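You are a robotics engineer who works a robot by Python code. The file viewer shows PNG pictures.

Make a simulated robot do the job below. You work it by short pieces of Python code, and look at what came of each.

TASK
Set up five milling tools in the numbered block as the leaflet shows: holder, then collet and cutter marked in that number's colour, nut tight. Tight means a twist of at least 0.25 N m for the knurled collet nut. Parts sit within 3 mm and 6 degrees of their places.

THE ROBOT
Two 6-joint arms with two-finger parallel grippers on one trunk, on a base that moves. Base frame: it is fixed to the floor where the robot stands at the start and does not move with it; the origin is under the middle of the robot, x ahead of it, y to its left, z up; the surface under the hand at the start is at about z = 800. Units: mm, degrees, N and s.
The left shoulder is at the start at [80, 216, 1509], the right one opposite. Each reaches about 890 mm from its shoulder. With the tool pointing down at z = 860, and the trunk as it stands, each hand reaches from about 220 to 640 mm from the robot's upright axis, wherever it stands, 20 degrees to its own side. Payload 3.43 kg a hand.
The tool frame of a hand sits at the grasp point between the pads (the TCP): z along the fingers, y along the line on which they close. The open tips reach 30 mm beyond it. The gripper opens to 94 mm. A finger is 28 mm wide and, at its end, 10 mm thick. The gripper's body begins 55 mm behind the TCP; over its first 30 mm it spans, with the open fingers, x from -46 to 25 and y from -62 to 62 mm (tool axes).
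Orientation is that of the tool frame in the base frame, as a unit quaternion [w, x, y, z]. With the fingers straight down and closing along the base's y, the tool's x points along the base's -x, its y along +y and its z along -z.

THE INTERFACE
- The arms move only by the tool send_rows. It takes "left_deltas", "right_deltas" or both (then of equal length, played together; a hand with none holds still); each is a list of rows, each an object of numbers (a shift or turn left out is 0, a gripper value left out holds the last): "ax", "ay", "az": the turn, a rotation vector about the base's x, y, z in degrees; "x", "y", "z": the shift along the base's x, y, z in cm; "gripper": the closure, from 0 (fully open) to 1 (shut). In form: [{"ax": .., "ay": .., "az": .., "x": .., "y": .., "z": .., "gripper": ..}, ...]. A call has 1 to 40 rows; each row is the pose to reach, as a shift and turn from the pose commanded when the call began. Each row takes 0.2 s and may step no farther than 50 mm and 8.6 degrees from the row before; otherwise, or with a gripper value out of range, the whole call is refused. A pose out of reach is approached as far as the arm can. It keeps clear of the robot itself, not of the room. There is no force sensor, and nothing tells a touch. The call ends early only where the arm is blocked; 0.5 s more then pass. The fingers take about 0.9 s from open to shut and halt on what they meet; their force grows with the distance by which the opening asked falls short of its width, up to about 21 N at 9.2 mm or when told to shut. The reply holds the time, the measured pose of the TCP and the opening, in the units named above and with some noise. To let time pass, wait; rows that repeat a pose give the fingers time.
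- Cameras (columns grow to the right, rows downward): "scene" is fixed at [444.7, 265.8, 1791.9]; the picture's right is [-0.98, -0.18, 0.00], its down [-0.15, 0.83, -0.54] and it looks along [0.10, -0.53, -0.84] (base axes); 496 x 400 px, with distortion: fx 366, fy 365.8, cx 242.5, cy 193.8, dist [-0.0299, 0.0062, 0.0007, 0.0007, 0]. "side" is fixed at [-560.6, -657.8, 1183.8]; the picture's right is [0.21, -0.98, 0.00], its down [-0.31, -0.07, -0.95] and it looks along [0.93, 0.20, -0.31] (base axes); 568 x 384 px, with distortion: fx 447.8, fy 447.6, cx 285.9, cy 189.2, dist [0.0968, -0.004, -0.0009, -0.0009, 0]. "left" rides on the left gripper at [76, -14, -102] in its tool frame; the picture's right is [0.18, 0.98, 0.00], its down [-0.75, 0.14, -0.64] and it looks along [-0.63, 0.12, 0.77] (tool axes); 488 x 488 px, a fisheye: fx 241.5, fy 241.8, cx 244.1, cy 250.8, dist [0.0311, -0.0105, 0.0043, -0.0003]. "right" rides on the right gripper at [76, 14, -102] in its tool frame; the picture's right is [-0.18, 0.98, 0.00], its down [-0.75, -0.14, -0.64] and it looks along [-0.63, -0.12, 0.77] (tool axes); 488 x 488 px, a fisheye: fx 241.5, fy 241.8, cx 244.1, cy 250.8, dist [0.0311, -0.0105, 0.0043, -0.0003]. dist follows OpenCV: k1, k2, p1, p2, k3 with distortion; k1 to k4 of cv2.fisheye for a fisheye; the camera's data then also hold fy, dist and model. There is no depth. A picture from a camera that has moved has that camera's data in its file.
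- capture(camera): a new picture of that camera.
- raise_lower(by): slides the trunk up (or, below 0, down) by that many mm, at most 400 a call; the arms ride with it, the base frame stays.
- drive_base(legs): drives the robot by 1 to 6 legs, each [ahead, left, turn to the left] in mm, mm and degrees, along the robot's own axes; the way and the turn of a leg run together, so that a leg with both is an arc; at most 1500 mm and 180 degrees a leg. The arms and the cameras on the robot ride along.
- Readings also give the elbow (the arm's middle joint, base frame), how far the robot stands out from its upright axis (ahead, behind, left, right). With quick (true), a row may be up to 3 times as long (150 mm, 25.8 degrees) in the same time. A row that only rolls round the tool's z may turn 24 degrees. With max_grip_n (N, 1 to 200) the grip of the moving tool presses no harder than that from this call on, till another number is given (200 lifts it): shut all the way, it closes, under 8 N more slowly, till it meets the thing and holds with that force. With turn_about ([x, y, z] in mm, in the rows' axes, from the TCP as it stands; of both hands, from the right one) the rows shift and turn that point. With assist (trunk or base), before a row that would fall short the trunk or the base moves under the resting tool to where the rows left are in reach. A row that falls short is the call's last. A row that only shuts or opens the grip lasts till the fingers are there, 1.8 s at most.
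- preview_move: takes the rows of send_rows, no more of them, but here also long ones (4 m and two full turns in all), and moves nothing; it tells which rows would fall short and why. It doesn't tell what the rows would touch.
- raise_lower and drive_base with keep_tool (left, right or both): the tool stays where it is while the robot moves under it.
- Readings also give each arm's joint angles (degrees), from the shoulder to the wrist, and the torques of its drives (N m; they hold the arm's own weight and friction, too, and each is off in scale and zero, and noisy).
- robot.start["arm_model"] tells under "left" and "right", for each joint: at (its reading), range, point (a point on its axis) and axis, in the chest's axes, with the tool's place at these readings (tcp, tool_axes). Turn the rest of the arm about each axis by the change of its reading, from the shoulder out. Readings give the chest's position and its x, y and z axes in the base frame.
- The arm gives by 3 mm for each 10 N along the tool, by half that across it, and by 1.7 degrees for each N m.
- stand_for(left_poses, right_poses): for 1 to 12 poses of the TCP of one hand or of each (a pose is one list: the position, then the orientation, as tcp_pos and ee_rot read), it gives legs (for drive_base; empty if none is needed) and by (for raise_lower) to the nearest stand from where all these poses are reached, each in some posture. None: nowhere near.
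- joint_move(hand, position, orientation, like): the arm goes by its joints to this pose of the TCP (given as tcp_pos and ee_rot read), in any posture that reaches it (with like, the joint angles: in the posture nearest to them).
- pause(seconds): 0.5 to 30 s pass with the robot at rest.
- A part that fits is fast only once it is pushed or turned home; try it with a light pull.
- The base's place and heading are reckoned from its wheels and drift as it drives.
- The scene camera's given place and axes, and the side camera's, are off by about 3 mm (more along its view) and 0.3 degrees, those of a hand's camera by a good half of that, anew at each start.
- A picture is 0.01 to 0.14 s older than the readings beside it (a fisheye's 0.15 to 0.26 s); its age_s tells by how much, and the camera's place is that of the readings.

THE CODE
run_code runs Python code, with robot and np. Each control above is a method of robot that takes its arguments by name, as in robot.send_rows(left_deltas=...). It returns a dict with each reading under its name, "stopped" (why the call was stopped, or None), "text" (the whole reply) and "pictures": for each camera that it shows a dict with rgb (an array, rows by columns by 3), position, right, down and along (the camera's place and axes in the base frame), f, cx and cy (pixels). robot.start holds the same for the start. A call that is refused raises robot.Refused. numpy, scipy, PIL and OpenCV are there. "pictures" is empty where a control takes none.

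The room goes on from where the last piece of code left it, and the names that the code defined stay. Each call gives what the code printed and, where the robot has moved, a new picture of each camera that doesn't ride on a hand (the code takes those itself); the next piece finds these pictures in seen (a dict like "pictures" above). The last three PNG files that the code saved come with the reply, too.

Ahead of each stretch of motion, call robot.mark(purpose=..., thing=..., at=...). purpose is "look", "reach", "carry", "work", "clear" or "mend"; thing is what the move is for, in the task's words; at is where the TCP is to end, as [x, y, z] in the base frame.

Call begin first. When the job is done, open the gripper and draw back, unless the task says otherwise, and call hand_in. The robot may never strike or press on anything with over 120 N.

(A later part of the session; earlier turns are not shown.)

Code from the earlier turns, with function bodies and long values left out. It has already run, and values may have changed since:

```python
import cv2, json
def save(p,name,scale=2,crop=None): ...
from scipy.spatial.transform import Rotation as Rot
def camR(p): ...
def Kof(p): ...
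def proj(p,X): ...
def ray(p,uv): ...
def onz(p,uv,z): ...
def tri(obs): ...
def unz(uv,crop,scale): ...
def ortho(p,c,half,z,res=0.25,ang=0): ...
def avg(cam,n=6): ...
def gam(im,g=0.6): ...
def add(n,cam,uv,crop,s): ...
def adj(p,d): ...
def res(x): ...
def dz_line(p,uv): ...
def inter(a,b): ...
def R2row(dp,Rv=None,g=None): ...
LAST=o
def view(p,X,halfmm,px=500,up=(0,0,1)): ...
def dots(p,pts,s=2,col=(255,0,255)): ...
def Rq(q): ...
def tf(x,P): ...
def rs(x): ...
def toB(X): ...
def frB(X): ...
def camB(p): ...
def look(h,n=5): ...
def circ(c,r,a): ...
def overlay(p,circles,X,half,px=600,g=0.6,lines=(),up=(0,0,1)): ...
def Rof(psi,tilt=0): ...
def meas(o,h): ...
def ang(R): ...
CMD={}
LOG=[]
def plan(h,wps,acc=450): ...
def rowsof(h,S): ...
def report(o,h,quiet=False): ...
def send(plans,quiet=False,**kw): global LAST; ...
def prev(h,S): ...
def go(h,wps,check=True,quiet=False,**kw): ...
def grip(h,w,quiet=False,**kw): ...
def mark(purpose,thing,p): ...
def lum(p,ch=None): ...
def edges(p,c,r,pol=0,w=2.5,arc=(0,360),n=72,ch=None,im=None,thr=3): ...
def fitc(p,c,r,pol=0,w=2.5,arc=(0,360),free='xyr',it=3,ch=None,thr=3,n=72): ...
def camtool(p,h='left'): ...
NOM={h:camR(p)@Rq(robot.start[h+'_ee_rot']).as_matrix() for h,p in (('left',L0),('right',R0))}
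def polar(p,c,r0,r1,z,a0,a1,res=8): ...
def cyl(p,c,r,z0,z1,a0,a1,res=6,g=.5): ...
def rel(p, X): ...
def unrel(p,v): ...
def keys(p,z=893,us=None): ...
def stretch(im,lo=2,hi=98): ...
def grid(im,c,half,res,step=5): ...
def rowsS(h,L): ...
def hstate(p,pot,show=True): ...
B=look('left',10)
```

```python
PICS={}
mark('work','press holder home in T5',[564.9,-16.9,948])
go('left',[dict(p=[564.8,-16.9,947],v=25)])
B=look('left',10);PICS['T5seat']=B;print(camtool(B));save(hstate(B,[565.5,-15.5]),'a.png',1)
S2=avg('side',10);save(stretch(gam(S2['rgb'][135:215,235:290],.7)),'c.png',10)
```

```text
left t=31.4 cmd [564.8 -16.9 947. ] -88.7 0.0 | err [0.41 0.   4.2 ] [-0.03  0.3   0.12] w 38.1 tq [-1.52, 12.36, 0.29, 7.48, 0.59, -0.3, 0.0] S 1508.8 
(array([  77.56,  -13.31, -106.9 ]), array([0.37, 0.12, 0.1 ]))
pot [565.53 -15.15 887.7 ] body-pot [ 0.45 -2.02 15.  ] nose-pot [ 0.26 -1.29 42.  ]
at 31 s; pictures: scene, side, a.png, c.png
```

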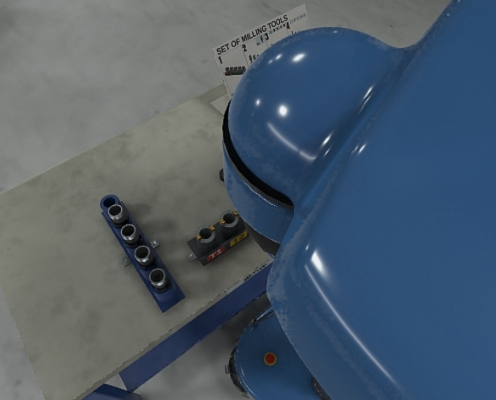

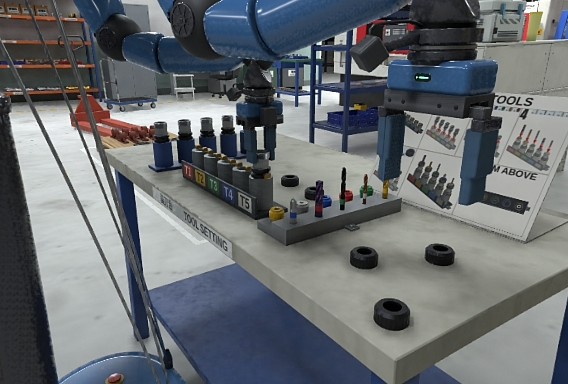

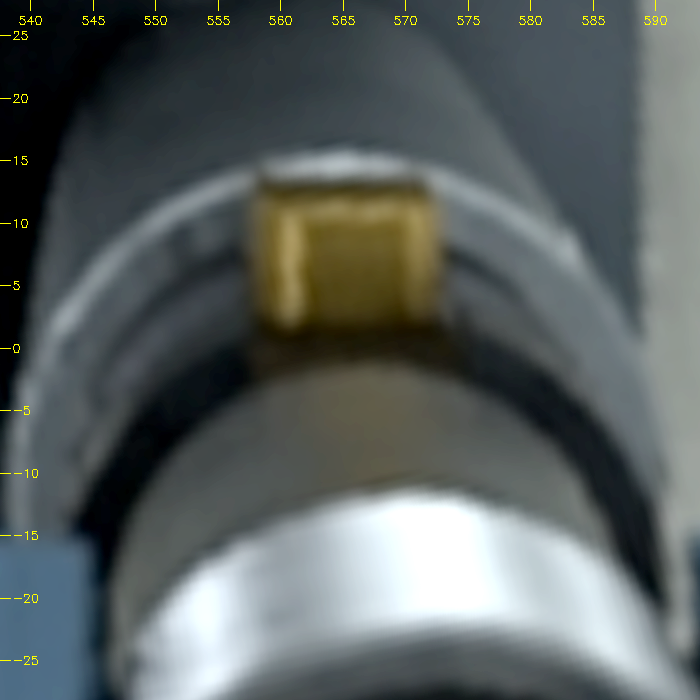

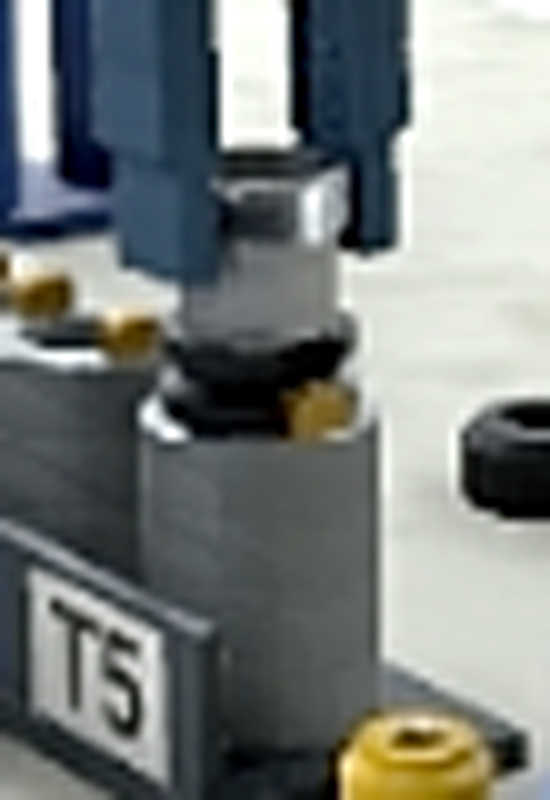

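```python
mark('work','light pull on holder in T5',[564.8,-16.9,955])
go('left',[dict(z=955,v=25)])
B2=look('left',8);print(camtool(B2))
for p in (B,B2):
    t4=fitc(p,[566,64,887.7],17.3,1,3,free='xyz');print(p['position'][2]-t4[0][2],t4)
```

```text
left t=32.2 cmd [564.8 -16.9 955. ] -88.7 0.0 | err [1.71 0.96 0.4 ] [-0.03  0.05  0.1 ] w 38.1 tq [-2.76, 15.78, 0.22, 10.4, 0.78, -0.51, -0.03] S 1508.7 
(array([  79.07,  -12.39, -103.1 ]), array([ 0.14,  0.02, -0.05]))
166.0475018345113 (array([565.36,  64.52, 887.85]), 17.3, 65, 0.063)
168.03826927227692 (array([566.59,  66.34, 890.06]), 17.3, 66, 0.067)
at 32 s; pictures: scene, side
```

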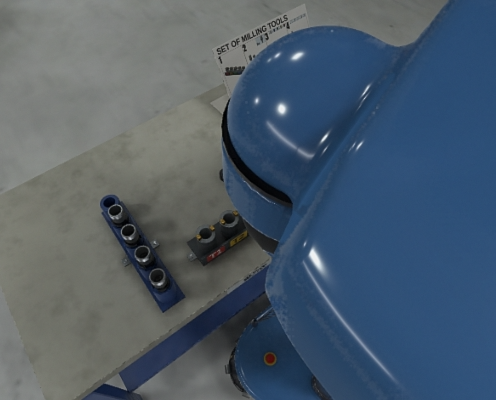

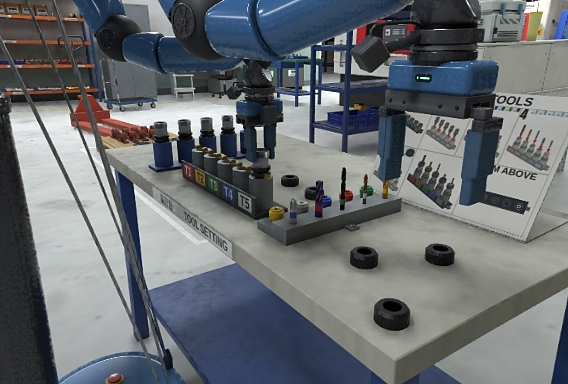

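```python
def camh(p,u=64):
    t4=fitc(p,[566,u,887.7],17.3,1,3,free='xyz');return p['position'][2]-t4[0][2]
mark('work','press holder home in T5',[564.8,-16.6,942])
go('left',[dict(p=[564.8,-16.6,941.5],v=25)])
B=look('left',8);print(camtool(B),camh(B))
mark('work','light pull on holder in T5',[564.8,-16.6,956])
go('left',[dict(z=956.5,v=30)])
B2=look('left',8);print(camtool(B2),camh(B2))
save(np.hstack([gam(p['rgb'][140:270,190:300],.5) for p in (PICS['T5seat'],B,B2)]),'a.png',4.5)
```

```text
left t=33.1 cmd [564.8 -16.6 941.5] -88.7 0.0 | err [1.07 0.61 9.9 ] [-0.18  0.41  0.07] w 38.1 tq [-3.52, 8.59, 0.56, 4.96, 0.75, 0.2, 0.07] S 1508.9 
(array([  77.49,  -12.17, -112.3 ]), array([ 0.21,  0.07, -0.04])) 165.49766179685002
left t=34.0 cmd [564.8 -16.6 956.5] -88.7 0.0 | err [0.72 0.83 0.7 ] [-0.18  0.2   0.16] w 38.1 tq [-2.49, 15.2, 0.73, 10.5, 0.7, -0.47, 0.04] S 1507.7 
(array([  77.25,  -14.66, -103.3 ]), array([ 0.19, -0.03, -0.2 ])) 170.55812261120207
at 34 s; pictures: scene, side, a.png
```

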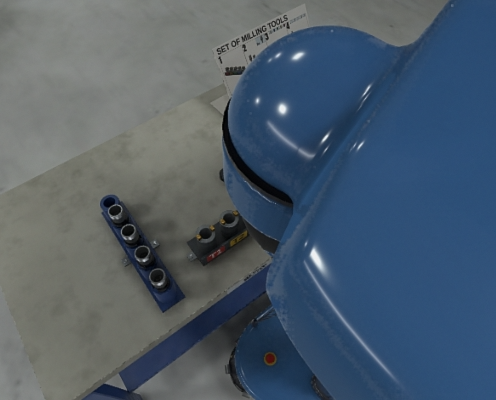

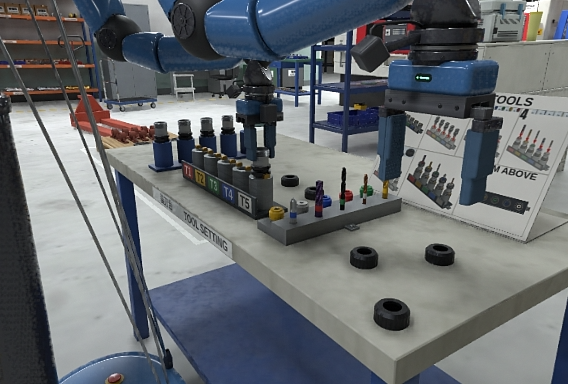

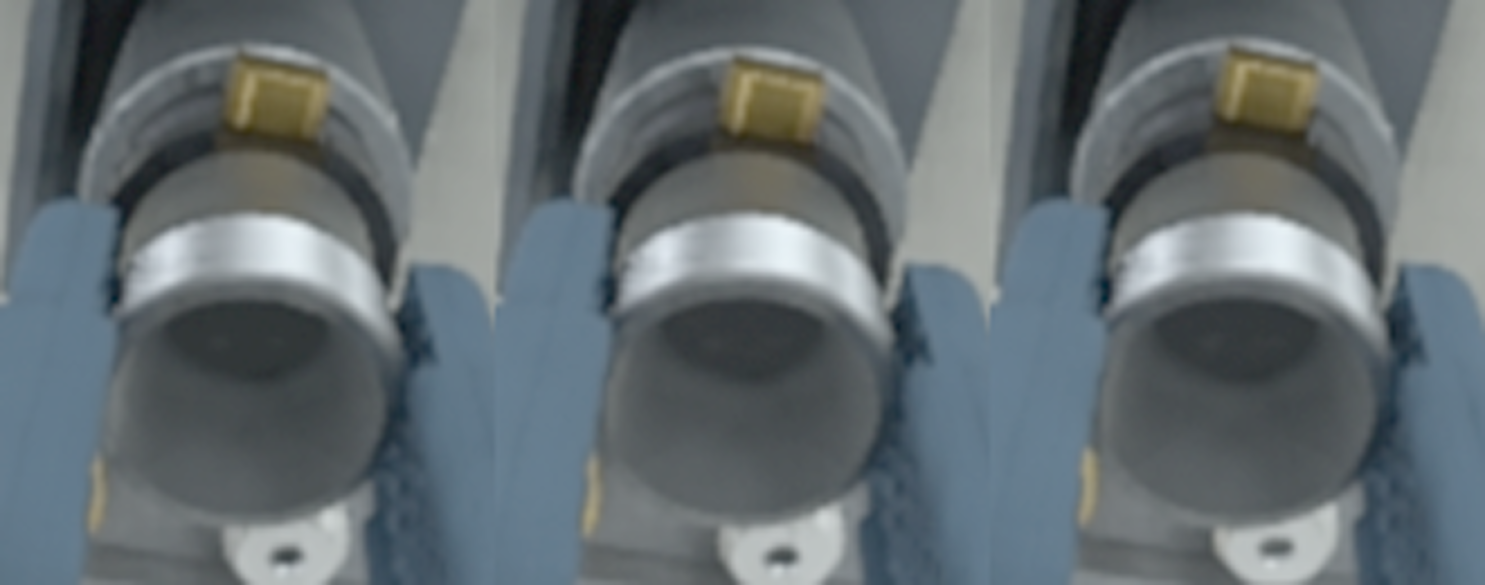

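```python
mark('carry','holder into T5',[564.8,-16.6,950])
go('left',[dict(z=950,v=40)],quiet=True)
mark('clear','holder in T5',[564.8,-16.6,950])
grip('left',66,quiet=True)
H={i:np.array([512.8+75.55*(i-1),474.5+0.0*i,947.]) for i in range(1,6)}
mark('reach','holder for T4',[*H[4][:2],992])
go('left',[dict(z=1005,r=18),dict(p=[H[4][0]-25,H[4][1]-70,1005],psi=10,r=60),dict(p=[*H[4][:2],992],psi=20)])
A=look('left');PICS['H4hover']=A;print(camtool(A))
c=fitc(A,H[4]+[0,1.5,0],16.35,1,3);print(c,fitc(A,c[0],16.35,1,1.5,free='xyz'))
save(gam(A['rgb']),'a.png',2)
save(stretch(cyl(A,c[0],22.5,870,925,120,280)),'b.png',1)
```

```text
left t=40.0 cmd [739.45 474.5  992.  ] 20.0 0.0 | err [-0.59  0.89  1.  ] [ 0.04 -0.25  0.07] w 66.2 tq [-1.77, 14.81, 0.8, 8.82, 0.18, 0.03, 0.02] S 1507.8 
(array([  76.25,  -13.76, -104.7 ]), array([-0.05, -0.21,  0.  ]))
(array([739.31, 473.4 , 947.  ]), np.float64(16.32), 72, 0.054) (array([739.43, 473.47, 946.76]), 16.35, 72, 0.098)
at 40 s; pictures: scene, side, a.png, b.png
```

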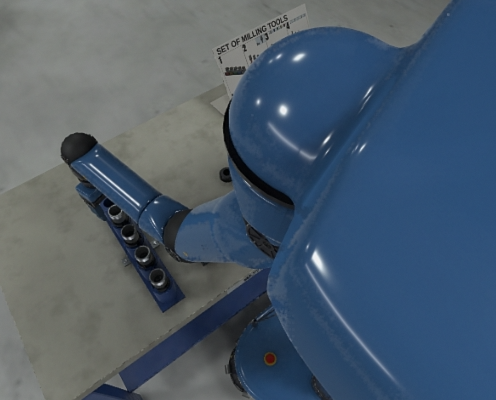

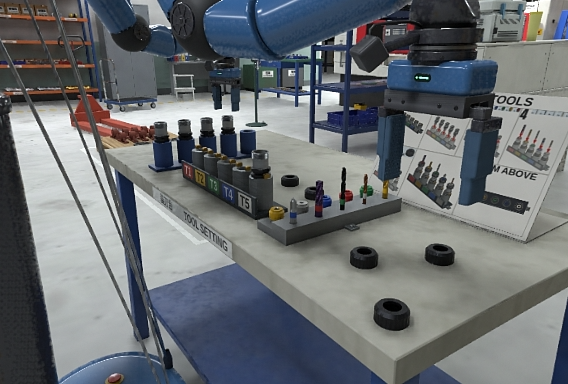

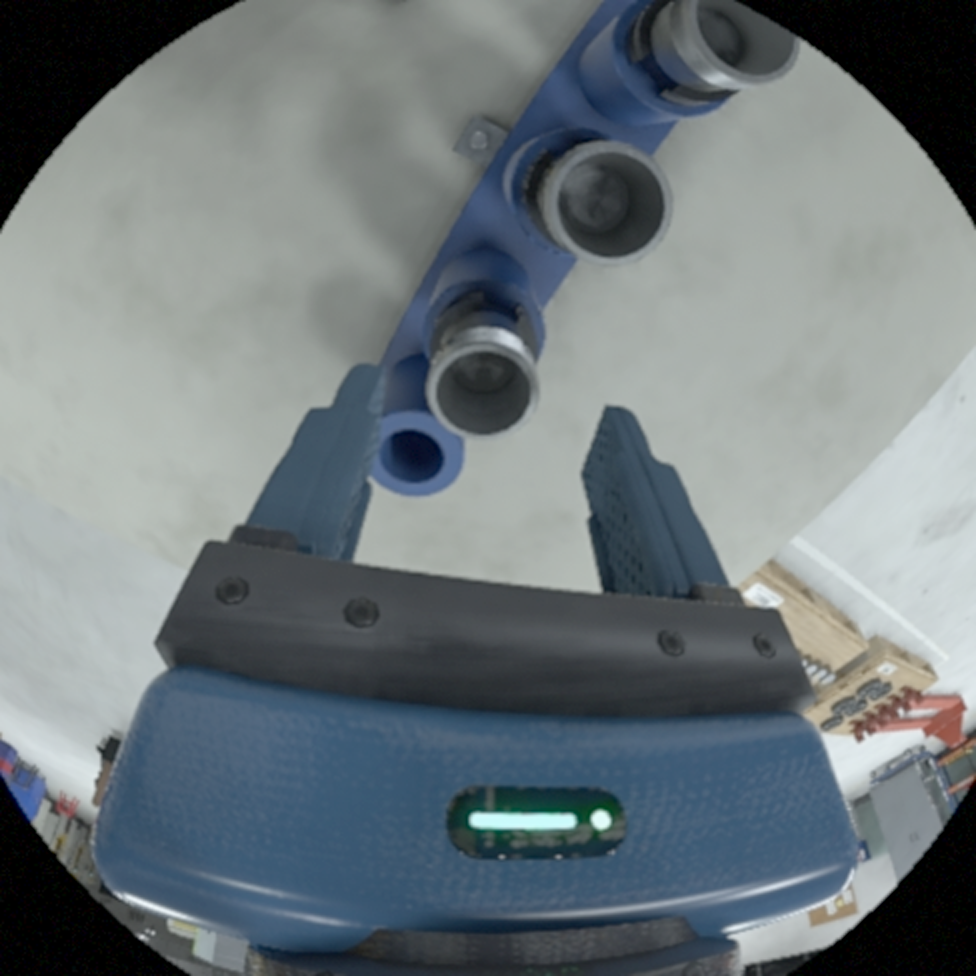

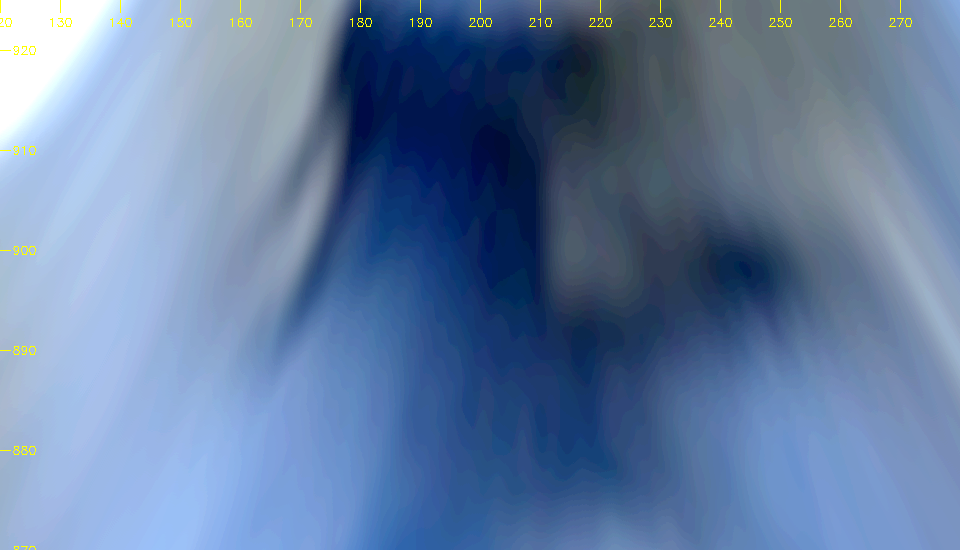

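```python
EXT={'left':dict(t=np.array([76.3,-14.3,-103.3]),R=Rot.from_rotvec(np.radians([0.05,0.0,-0.02])).as_matrix()@NOM['left']),
     'right':dict(t=np.array([76.5,14.3,-103.2]),R=NOM['right'])}
def incmd(p,h,c=None):
    c=c or CMD[h];R_=Rof(c['psi'],c['tilt']);q=dict(p);q['rep']={k:p[k] for k in('position','right','down','along')}
    q['position']=c['p']+R_@EXT[h]['t'];q['right'],q['down'],q['along']=EXT[h]['R']@R_.T;q['cmd']=dict(c);q['hand']=h;return q
def lk(h,name=None,n=6):
    q=incmd(look(h,n),h);PICS[name or f'p{len(PICS)}']=q;return q
A=incmd(A,'left');PICS['H4hover']=A
c=fitc(A,[739.4,473.4,946],16.35,1,2,free='xyz');print(c)
c2=fitc(A,H[2]-[0,1,1],16.35,1,3,free='xy');print(c2)
save(stretch(cyl(A,c2[0],22.5,870,925,-90,70)),'b.png',1)
g=np.r_[c[0][:2],951.]
mark('reach','holder for T4',g)
go('left',[dict(p=[g[0],g[1],975],psi=13,r=15),dict(p=g,psi=10,v=100)],quiet=True)
grip('left',0)
B=lk('left','H4grip')
def hfit(p,top):
    bd=fitc(p,top-[0,0,42],18.3,-1,2.5,arc=(p['cmd']['psi']+125,p['cmd']['psi']+255),free='xy',thr=1.5)
    ns=fitc(p,top-[0,0,15],19.8,-1,2.5,arc=(p['cmd']['psi']+125,p['cmd']['psi']+255),free='xy',thr=1.5)
    R_=Rof(p['cmd']['psi']);print('  body',bd,'nose',ns,'in tool',(bd[0]-p['cmd']['p'])@R_,(ns[0]-p['cmd']['p'])@R_)
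    return bd[0],ns[0]
hfit(A,c[0]);hfit(B,c[0])
p=incmd(PICS['T5seat'],'left',dict(p=np.array([564.8,-16.9,951.]),psi=-88.7,tilt=0));hfit(p,np.array([564.8,-16.9,c[0][2]]));print(fitc(p,[565,-17,886],28.2,-1,2.5,arc=(0,180),free='xy'),fitc(p,[565,63,886],17.3,1,3,free='xyz'))
save(gam(B['rgb'][100:290,160:330],.5),'a.png',5)
```

```text
(array([740.04, 472.53, 945.6 ]), 16.35, 72, 0.089)
(array([589.97, 474.33, 946.  ]), 16.35, 29, 0.127)
left t=43.2 cmd [740.04 472.53 951.  ] 10.0 0.0 | err [-0.51  1.43  1.  ] [ 0.23 -0.19 -0.18] w 38.2 tq [-3.24, 15.94, 0.31, 8.25, 0.57, 0.43, -0.03] S 1508.3 
  body (array([741.26, 473.31, 903.6 ]), 18.3, 55, 0.145) nose (array([740.2 , 472.79, 930.6 ]), 19.8, 56, 0.107) in tool [-1.29 -1.74 88.4 ] [-0.12 -1.86 61.4 ]
  body (array([741.28, 472.99, 903.6 ]), 18.3, 72, 0.085) nose (array([740.09, 472.43, 930.6 ]), 19.8, 51, 0.092) in tool [-1.3   0.24 47.4 ] [-0.03 -0.1  20.4 ]
  body (array([565.1 , -17.22, 903.6 ]), 18.3, 72, 0.173) nose (array([564.92, -16.61, 930.6 ]), 19.8, 66, 0.09) in tool [-0.33  0.29 47.4 ] [ 0.29  0.13 20.4 ]
(array([564.9, -15.9, 886. ]), 28.2, 60, 0.125) (array([564.7 ,  64.25, 888.28]), 17.3, 65, 0.03)
at 43 s; pictures: scene, side, b.png, a.png
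```

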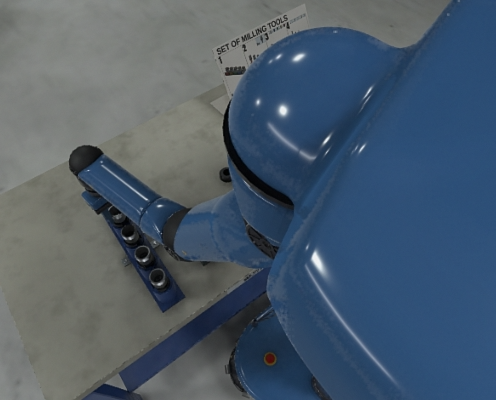

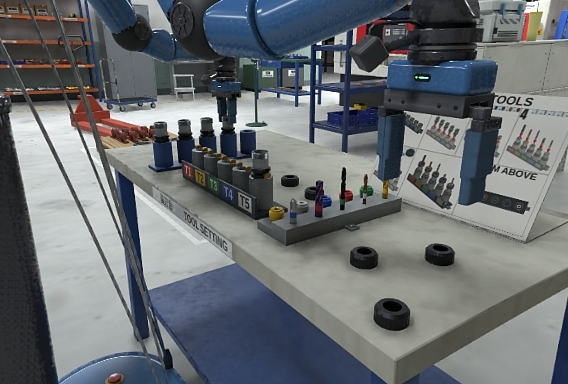

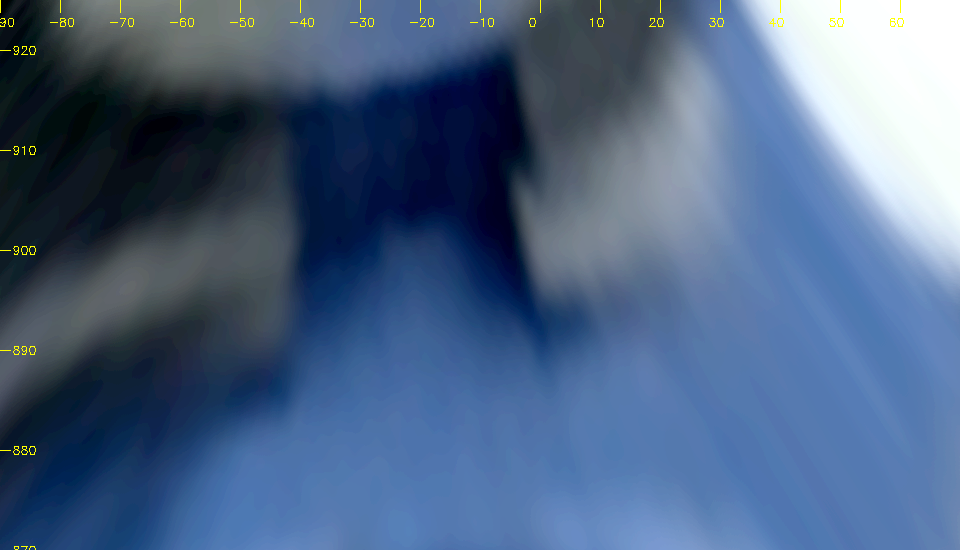

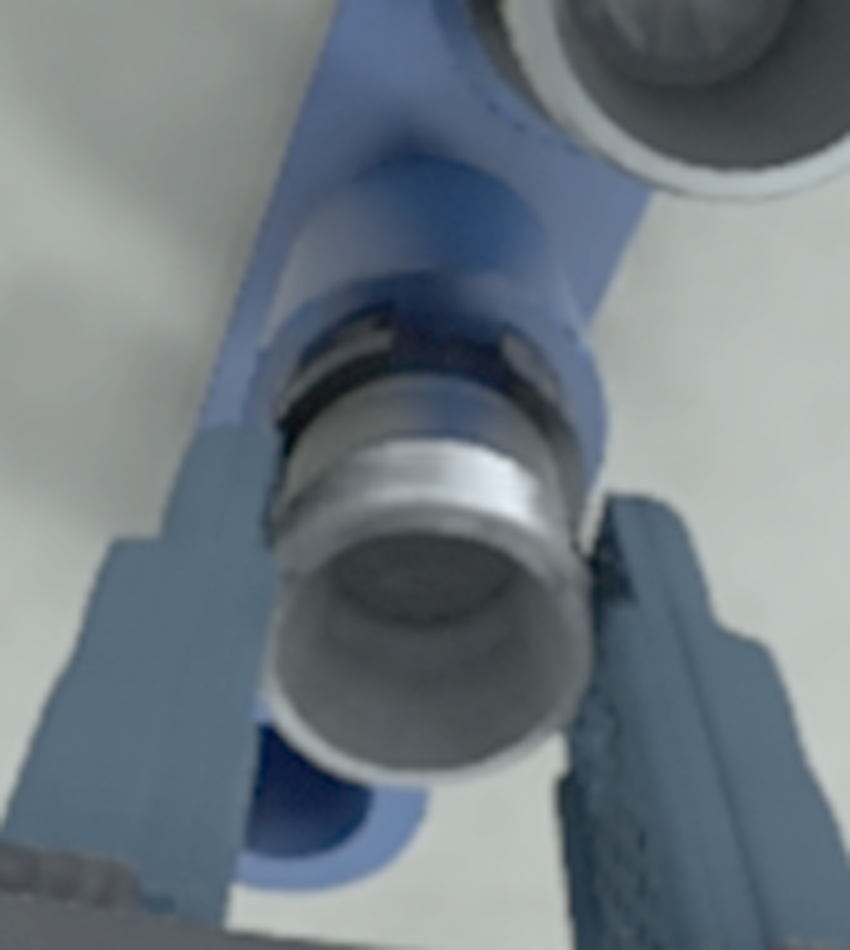

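```python
T={i:np.array([564.9,-15.9+80.05*(5-i),886.]) for i in range(1,6)}
def carry_holder(i,psi,zc=1044):
    g=CMD['left']['p'].copy();e=np.r_[T[i][:2],966.];p0=CMD['left']['psi']
    mark('carry',f'holder to T{i}',e)
    go('left',[dict(z=zc,r=12,v=150),dict(p=[g[0]-15,g[1]-70,zc],psi=p0+(psi-p0)*.18,r=50),dict(p=[e[0],e[1],zc-2],psi=psi,r=14),dict(z=966,v=110)])
def hcheck(i,name,top_dz=-5.4):
    p=lk('left',name,8);c=p['cmd'];psi=c['psi'];top=c['p']+[0,0,top_dz]
    bd,ns=hfit(p,top);xt=Rof(psi)[:,0]
    pot=fitc(p,T[i],28.2,-1,2.5,arc=(psi+90,psi+270),free='xy')
    b=bd+1.25*xt;fl=b+(b-ns)*(15/27)
    print('pot',pot,'body-pot',(b-pot[0])[:2],'flange-pot',(fl-pot[0])[:2],'nose-pot',(ns-pot[0])[:2])
    cc=pot[0]+15*xt;z=top[2]-58
    save(np.hstack([grid(stretch(gam(ortho(p,cc,28,z,.08))),cc,28,.08),cv2.resize(stretch(cyl(p,np.r_[fl[:2],0],22.5,top[2]-75,top[2]-20,psi+120,psi+240)),(720,700))]),'a.png',1)
    return (pot[0]-fl)[:2]
carry_holder(4,90)
dd=hcheck(4,'T4pre')
```

```text
left t=48.3 cmd [564.9   64.15 966.  ] 90.0 0.0 | err [ 0.21 -0.12  0.5 ] [-0.12 -0.05 -0.11] w 38.2 tq [-1.32, 13.62, 0.67, 11.1, 0.29, -0.06, 0.02] S 1508.2 
  body (array([564.66,  65.51, 918.6 ]), 18.3, 72, 0.098) nose (array([564.76,  64.32, 945.6 ]), 19.8, 34, 0.113) in tool [-1.36  0.24 47.4 ] [-0.17  0.14 20.4 ]
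pot (array([565.02,  63.39, 886.  ]), 28.2, 62, 0.104) body-pot [-0.36  0.87] flange-pot [-0.41  0.83] nose-pot [-0.26  0.93]
at 48 s; pictures: scene, side, a.png
```

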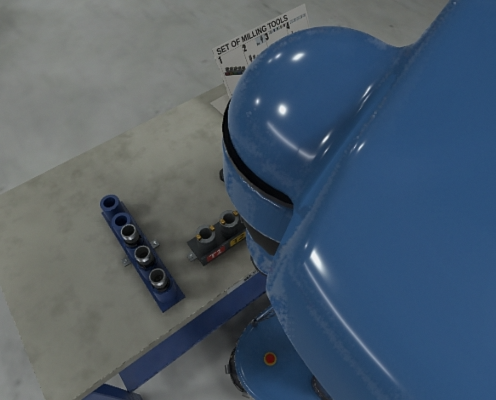

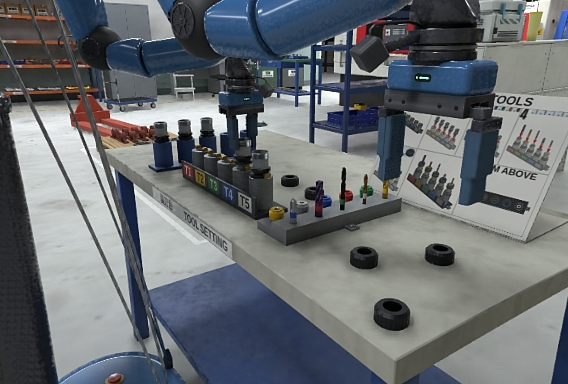

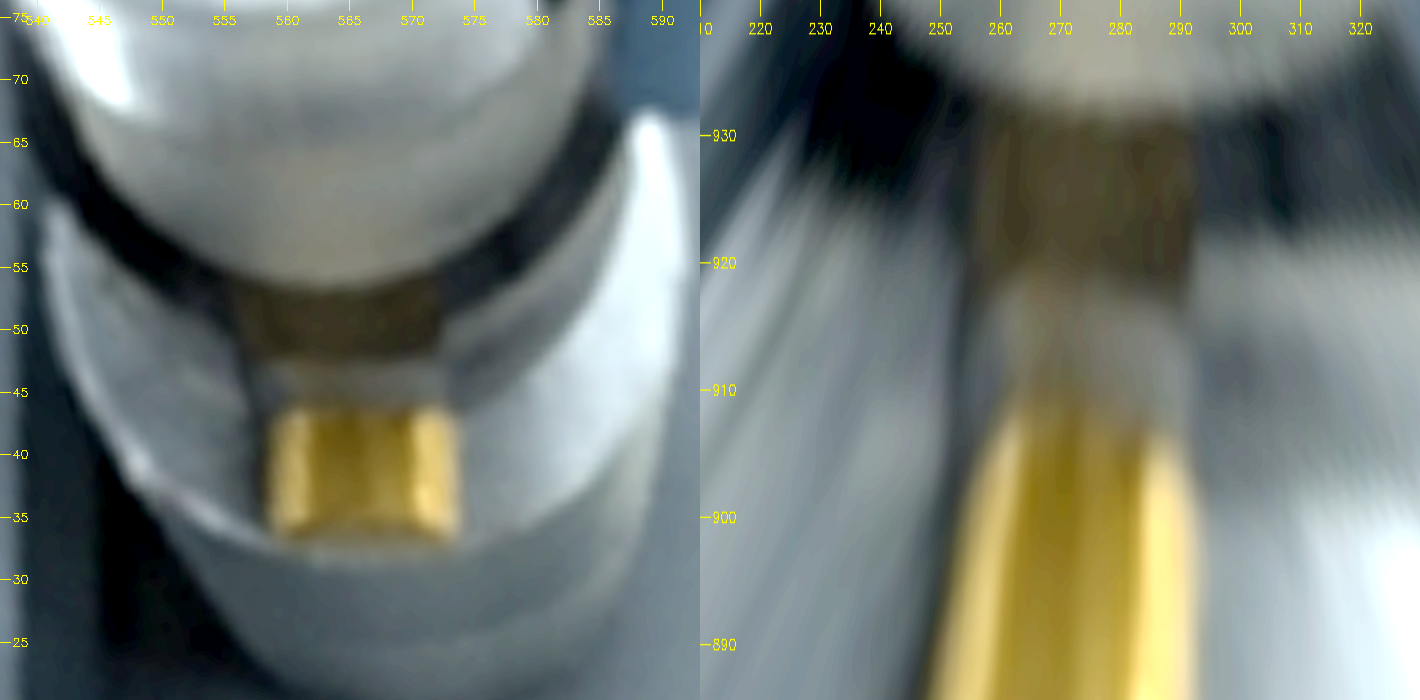

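```python
def seat_holder(i,dd,dpsi=0):
    e=CMD['left']['p']+np.r_[dd,0];mark('carry',f'holder into T{i}',[e[0],e[1],949])
    go('left',[dict(p=[e[0],e[1],964],psi=CMD['left']['psi']+dpsi,v=20,r=1),dict(z=957,v=15,r=1),dict(z=949,v=25)])
    return LOG[-1][2][2]
z=seat_holder(4,[0.5,-1.05]);print(z)
dd=hcheck(4,'T4seat')
```

```text
left t=49.6 cmd [565.4  63.1 949. ] 90.0 0.0 | err [0.35 0.98 3.4 ] [-0.12 -0.2  -0.17] w 38.2 tq [-1.2, 11.68, 0.58, 9.2, 0.42, 0.04, 0.0] S 1508.4 
952.4
  body (array([565.22,  64.45, 901.6 ]), 18.3, 72, 0.108) nose (array([565.19,  63.29, 928.6 ]), 19.8, 39, 0.099) in tool [-1.35  0.18 47.4 ] [-0.19  0.21 20.4 ]
pot (array([565.1 ,  62.56, 886.  ]), 28.2, 62, 0.15) body-pot [0.12 0.64] flange-pot [0.13 0.59] nose-pot [0.1  0.73]
at 50 s; pictures: scene, side, a.png
```

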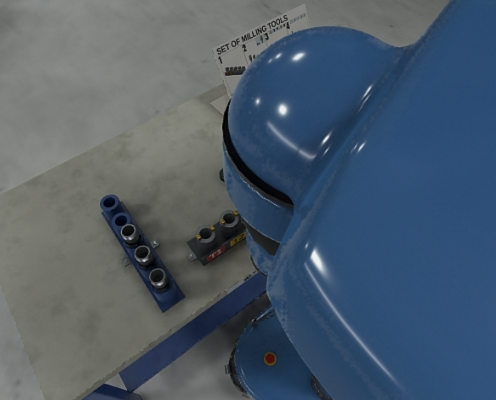

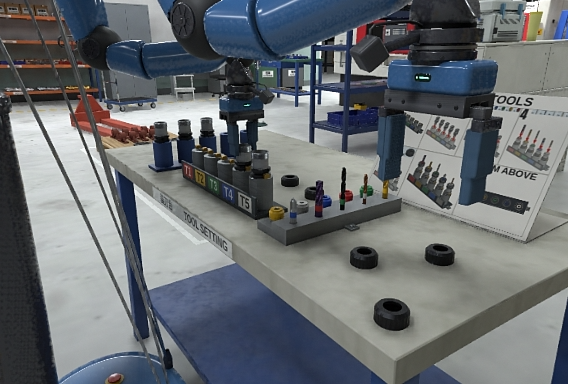

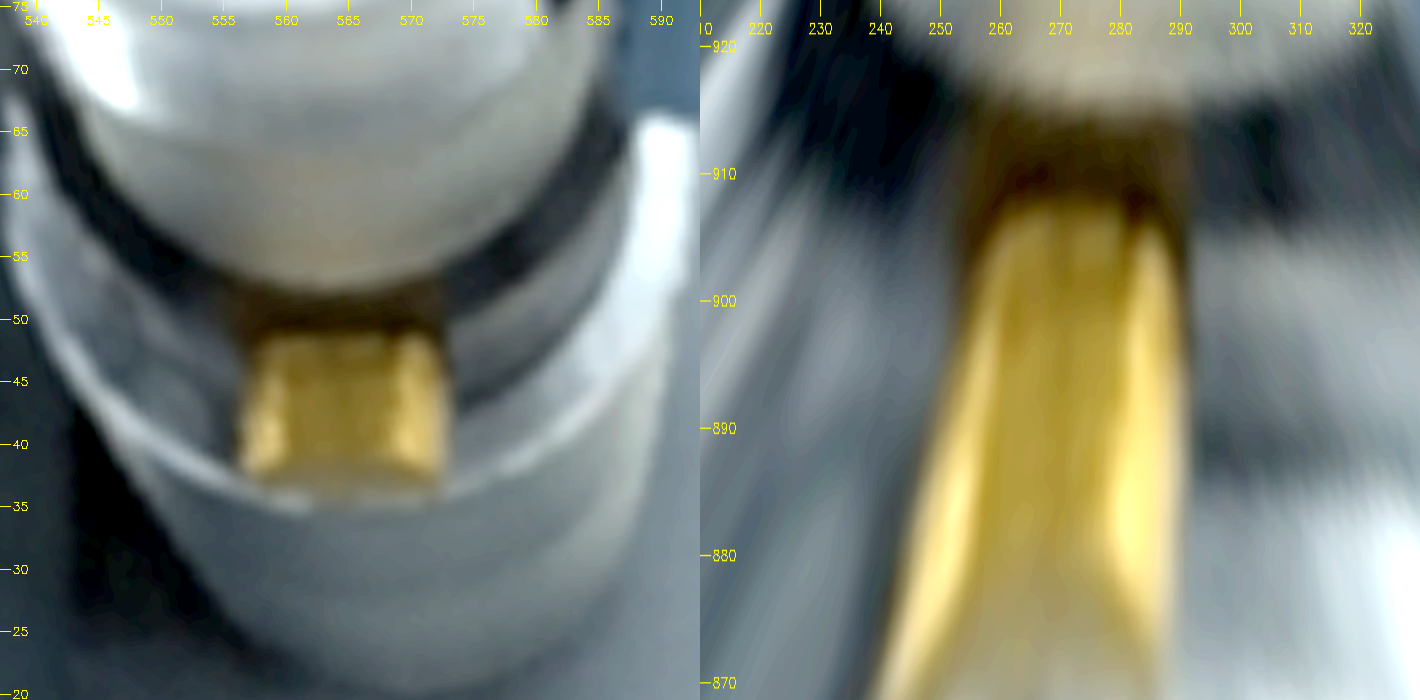

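```python
def release_to_holder(i_from,j,i_to,psi):
    c=CMD['left'];mark('clear',f'holder in T{i_from}',c['p']+[0,0,1.5])
    send({'left':rowsS('left',[dict(dp=[0,0,1.5],w=50),dict(w=66),dict(),dict()])},quiet=True)
    tgt=np.array([H[j][0]+.5,473.2,992.]);mark('reach',f'holder for T{i_to}',tgt)
    go('left',[dict(z=1000,r=16),dict(p=[tgt[0]-5,tgt[1]-50,1000],psi=psi+(c['psi']-psi)*.12,r=40),dict(p=tgt,psi=psi)])
    A=lk('left',f'H{j}hover')
    c=fitc(A,[tgt[0],tgt[1],945.6],16.35,1,3,free='xy');c=fitc(A,c[0],16.35,1,1.2,free='xyz');print(c)
    save(np.vstack([stretch(cyl(A,c[0],22.5,870,925,psi+100,psi+260)),cv2.resize(gam(A['rgb'][100:250,140:380],.5),(960,600),interpolation=cv2.INTER_CUBIC)]),'a.png',1)
    return c[0]
c3=release_to_holder(4,3,3,50.5)
```

```text
left t=54.5 cmd [664.4 473.2 992. ] 50.5 0.0 | err [0.57 0.62 1.4 ] [-0.03  0.01  0.23] w 66.2 tq [-1.82, 11.37, 0.44, 9.01, 0.21, 0.08, 0.03] S 1508.2 
(array([663.6 , 473.6 , 945.17]), 16.35, 72, 0.006)
at 54 s; pictures: scene, side, a.png
```

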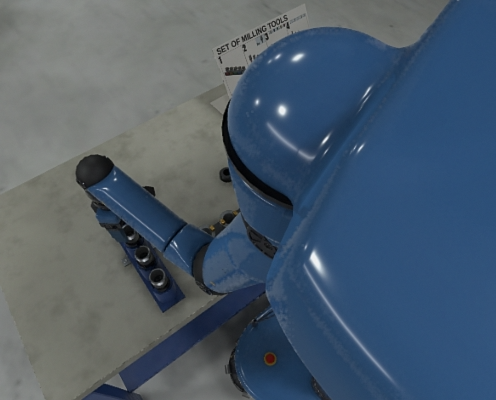

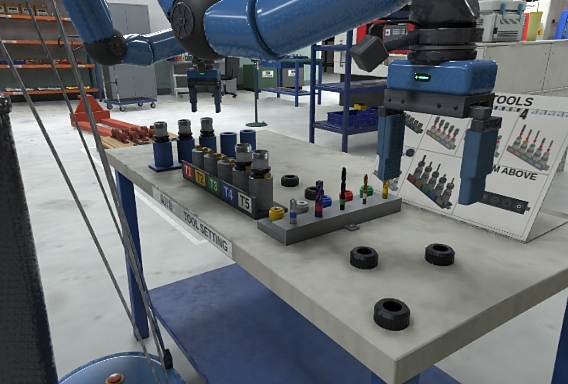

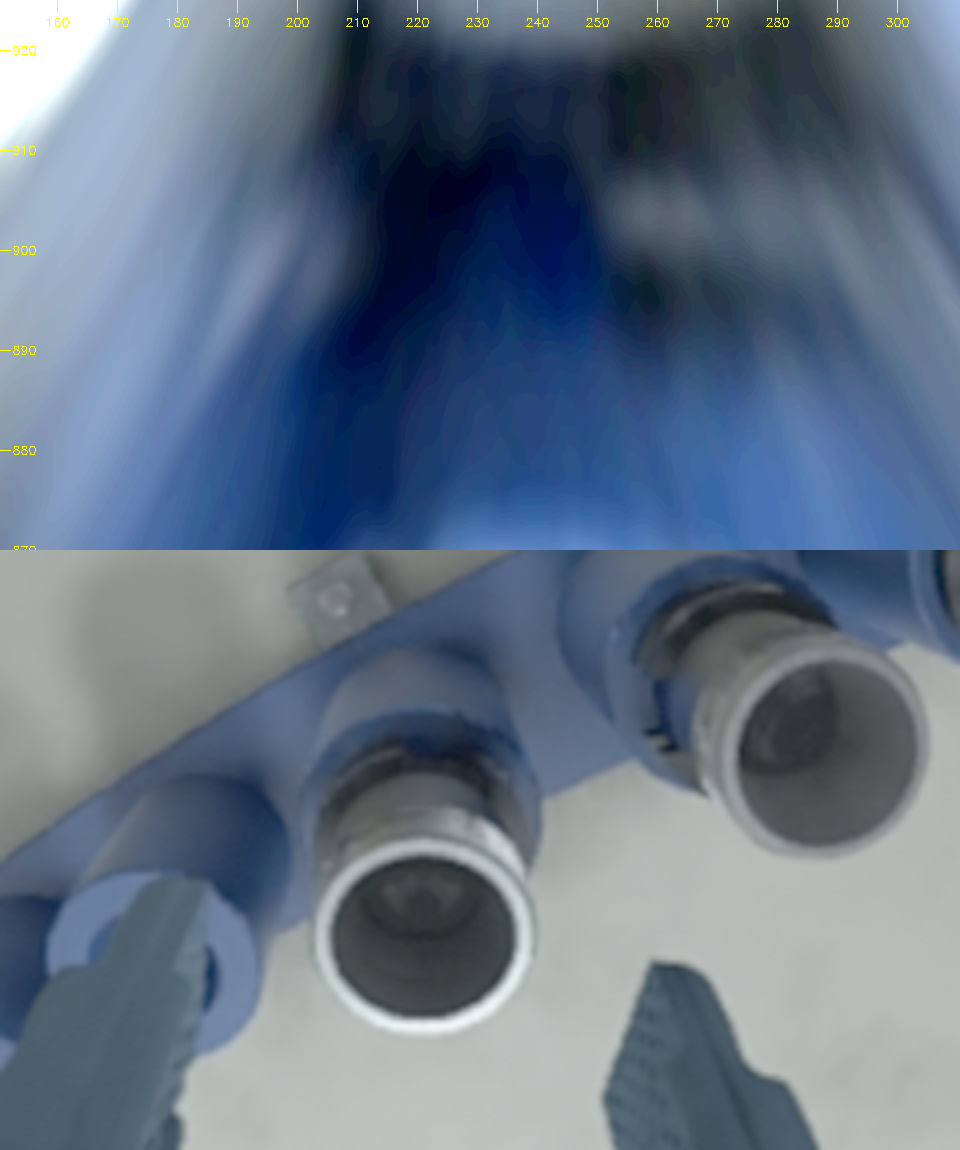

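```python
def pick_holder(c,psi,i):
    g=np.r_[c[:2],951.];mark('reach',f'holder for T{i}',g)
    go('left',[dict(p=[g[0],g[1],975],psi=psi,r=15),dict(p=g,v=100)],quiet=True)
    grip('left',0)
    assert 37<LAST['left_gripper_width']<39.5
pick_holder(c3,50.5,3)
T[3]=np.array([565.2,143.2,886]);carry_holder(3,90,1042)
dd=hcheck(3,'T3pre')
```

```text
left t=57.0 cmd [663.6 473.6 951. ] 50.5 0.0 | err [ 0.51 -0.18 -0.1 ] [-0.03  0.01  0.23] w 38.1 tq [-1.91, 13.75, 0.58, 10.73, 0.23, -0.04, 0.05] S 1507.9 
left t=61.4 cmd [565.2 143.2 966. ] 90.0 0.0 | err [0.32 2.52 0.8 ] [-0.22  0.21 -0.09] w 38.1 tq [-1.39, 11.57, 0.4, 11.12, 0.28, -0.05, -0.04] S 1507.9 
  body (array([564.94, 144.83, 918.6 ]), 18.3, 72, 0.122) nose (array([564.98, 143.86, 945.6 ]), 19.8, 41, 0.096) in tool [-1.63  0.26 47.4 ] [-0.66  0.22 20.4 ]
pot (array([565.04, 141.77, 886.  ]), 28.2, 65, 0.198) body-pot [-0.1   1.81] flange-pot [-0.13  1.66] nose-pot [-0.07  2.09]
at 61 s; pictures: scene, side, a.png
```

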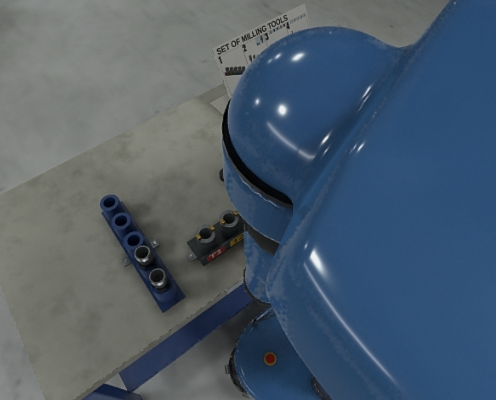

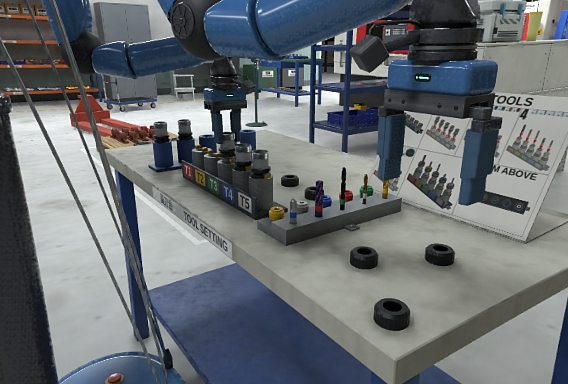

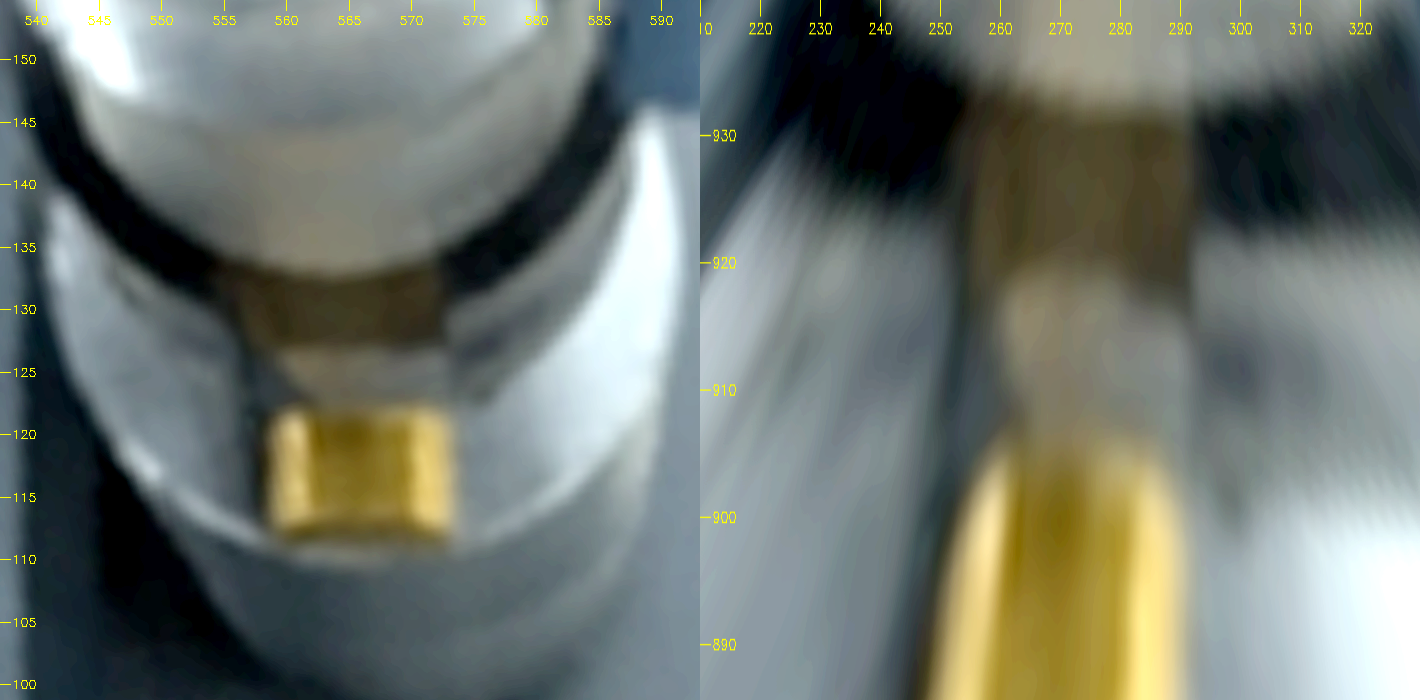

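```python
z=seat_holder(3,[0.2,-1.95]);print(z)
dd=hcheck(3,'T3seat')
if z<954.5:
    import shutil;shutil.copy('a.png','b.png')
    c2=release_to_holder(3,2,2,-21)
```

```text
left t=62.7 cmd [565.4  141.25 949.  ] 90.0 0.0 | err [-0.27  0.52 10.8 ] [-0.22  0.06 -0.15] w 38.0 tq [-2.14, 4.75, 0.45, 4.35, 0.69, 0.84, 0.05] S 1509.5 
959.8
  body (array([565.14, 142.84, 901.6 ]), 18.3, 72, 0.117) nose (array([565.14, 141.96, 928.6 ]), 19.8, 44, 0.077) in tool [-1.59  0.26 47.4 ] [-0.71  0.26 20.4 ]
pot (array([564.18, 143.76, 886.  ]), 28.2, 25, 0.375) body-pot [ 0.95 -2.17] flange-pot [ 0.95 -2.38] nose-pot [ 0.96 -1.8 ]
at 63 s; pictures: scene, side, a.png
```

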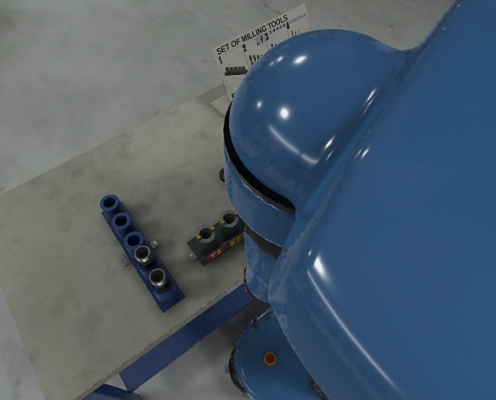

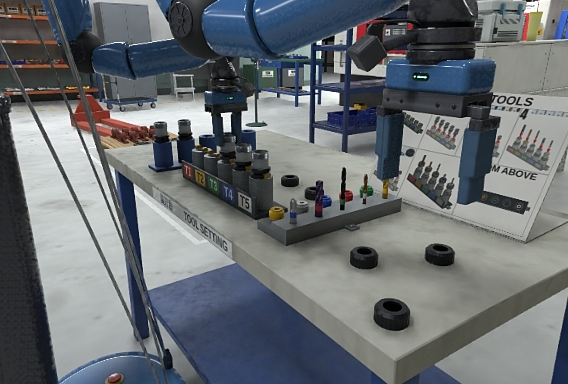

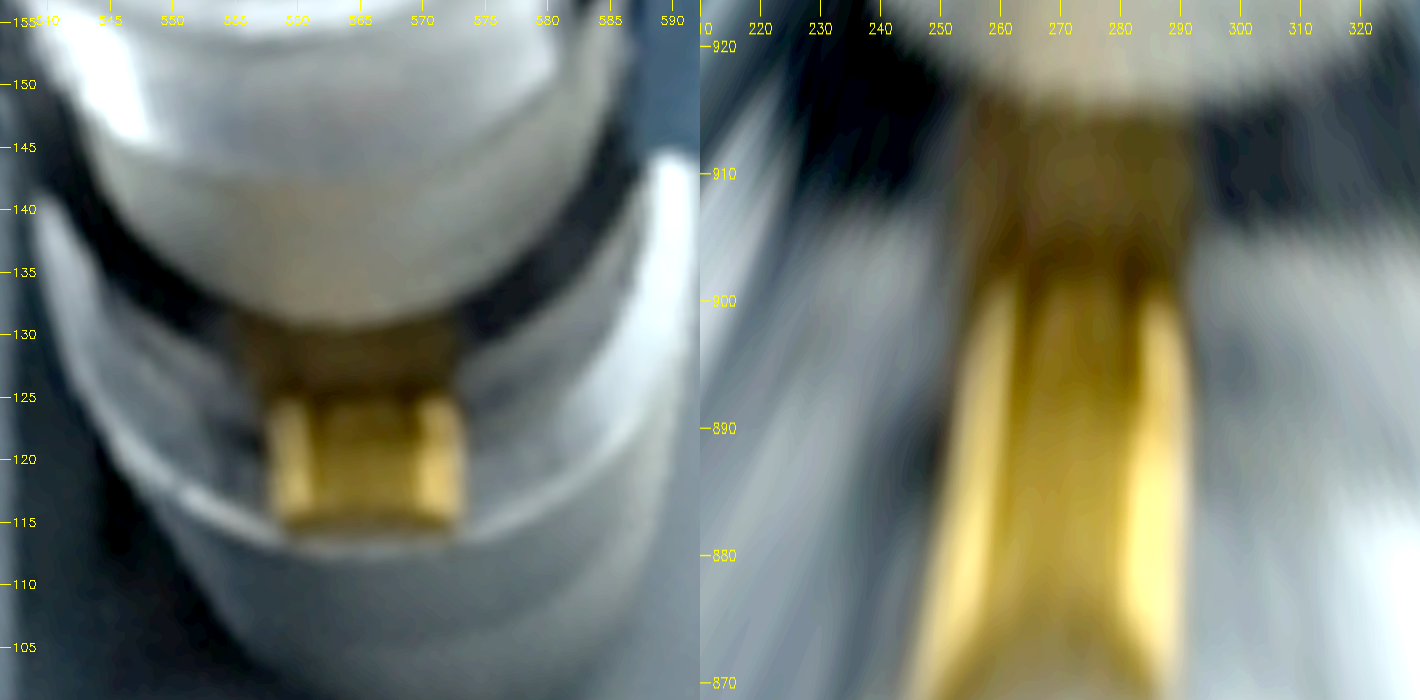

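```python
p=incmd(PICS['T3seat'],'left',dict(p=np.array([565.4,141.25,959.8]),psi=90,tilt=0))
bd,ns=hfit(p,p['cmd']['p']+[0,0,-5.4]);pot=fitc(p,T[3]-[0,1.5,0],28.2,-1,2.5,arc=(180,360),free='xy');print(pot,bd-[0,1.25,0]-pot[0])
mark('mend','holder onto the keys of T3',[565.4,142.3,956])
send({'left':rowsS('left',[dict(z=955),dict(z=960.3),dict(p=[565.4,141.7,960]),dict(p=[565.4,142.1,959.3]),dict(p=[565.4,142.4,958.6]),dict(z=957.5),dict(z=955.5)])})
dd=hcheck(3,'T3b')
```

```text
body (array([565.14, 142.84, 912.4 ]), 18.3, 72, 0.117) nose (array([565.14, 141.96, 939.4 ]), 19.8, 44, 0.077) in tool [-1.59  0.26 47.4 ] [-0.71  0.26 20.4 ]
(array([564.91, 142.98, 886.  ]), 28.2, 66, 0.103) [ 0.23 -1.39 26.4 ]
left t=64.2 cmd [565.4 142.4 955.5] 90.0 0.0 | err [-0.68 -0.2   2.5 ] [-0.22  0.21 -0.09] w 38.4 tq [-1.56, 11.77, 0.65, 10.39, 0.26, 0.15, 0.04] S 1508.2 
  body (array([564.98, 144.44, 908.1 ]), 18.3, 72, 0.201) nose (array([565.19, 143.73, 935.1 ]), 19.8, 39, 0.111) in tool [-2.04  0.42 47.4 ] [-1.33  0.21 20.4 ]
pot (array([564.81, 141.44, 886.  ]), 28.2, 66, 0.123) body-pot [0.16 1.75] flange-pot [0.05 1.45] nose-pot [0.37 2.29]
at 64 s; pictures: scene, side, a.png
```

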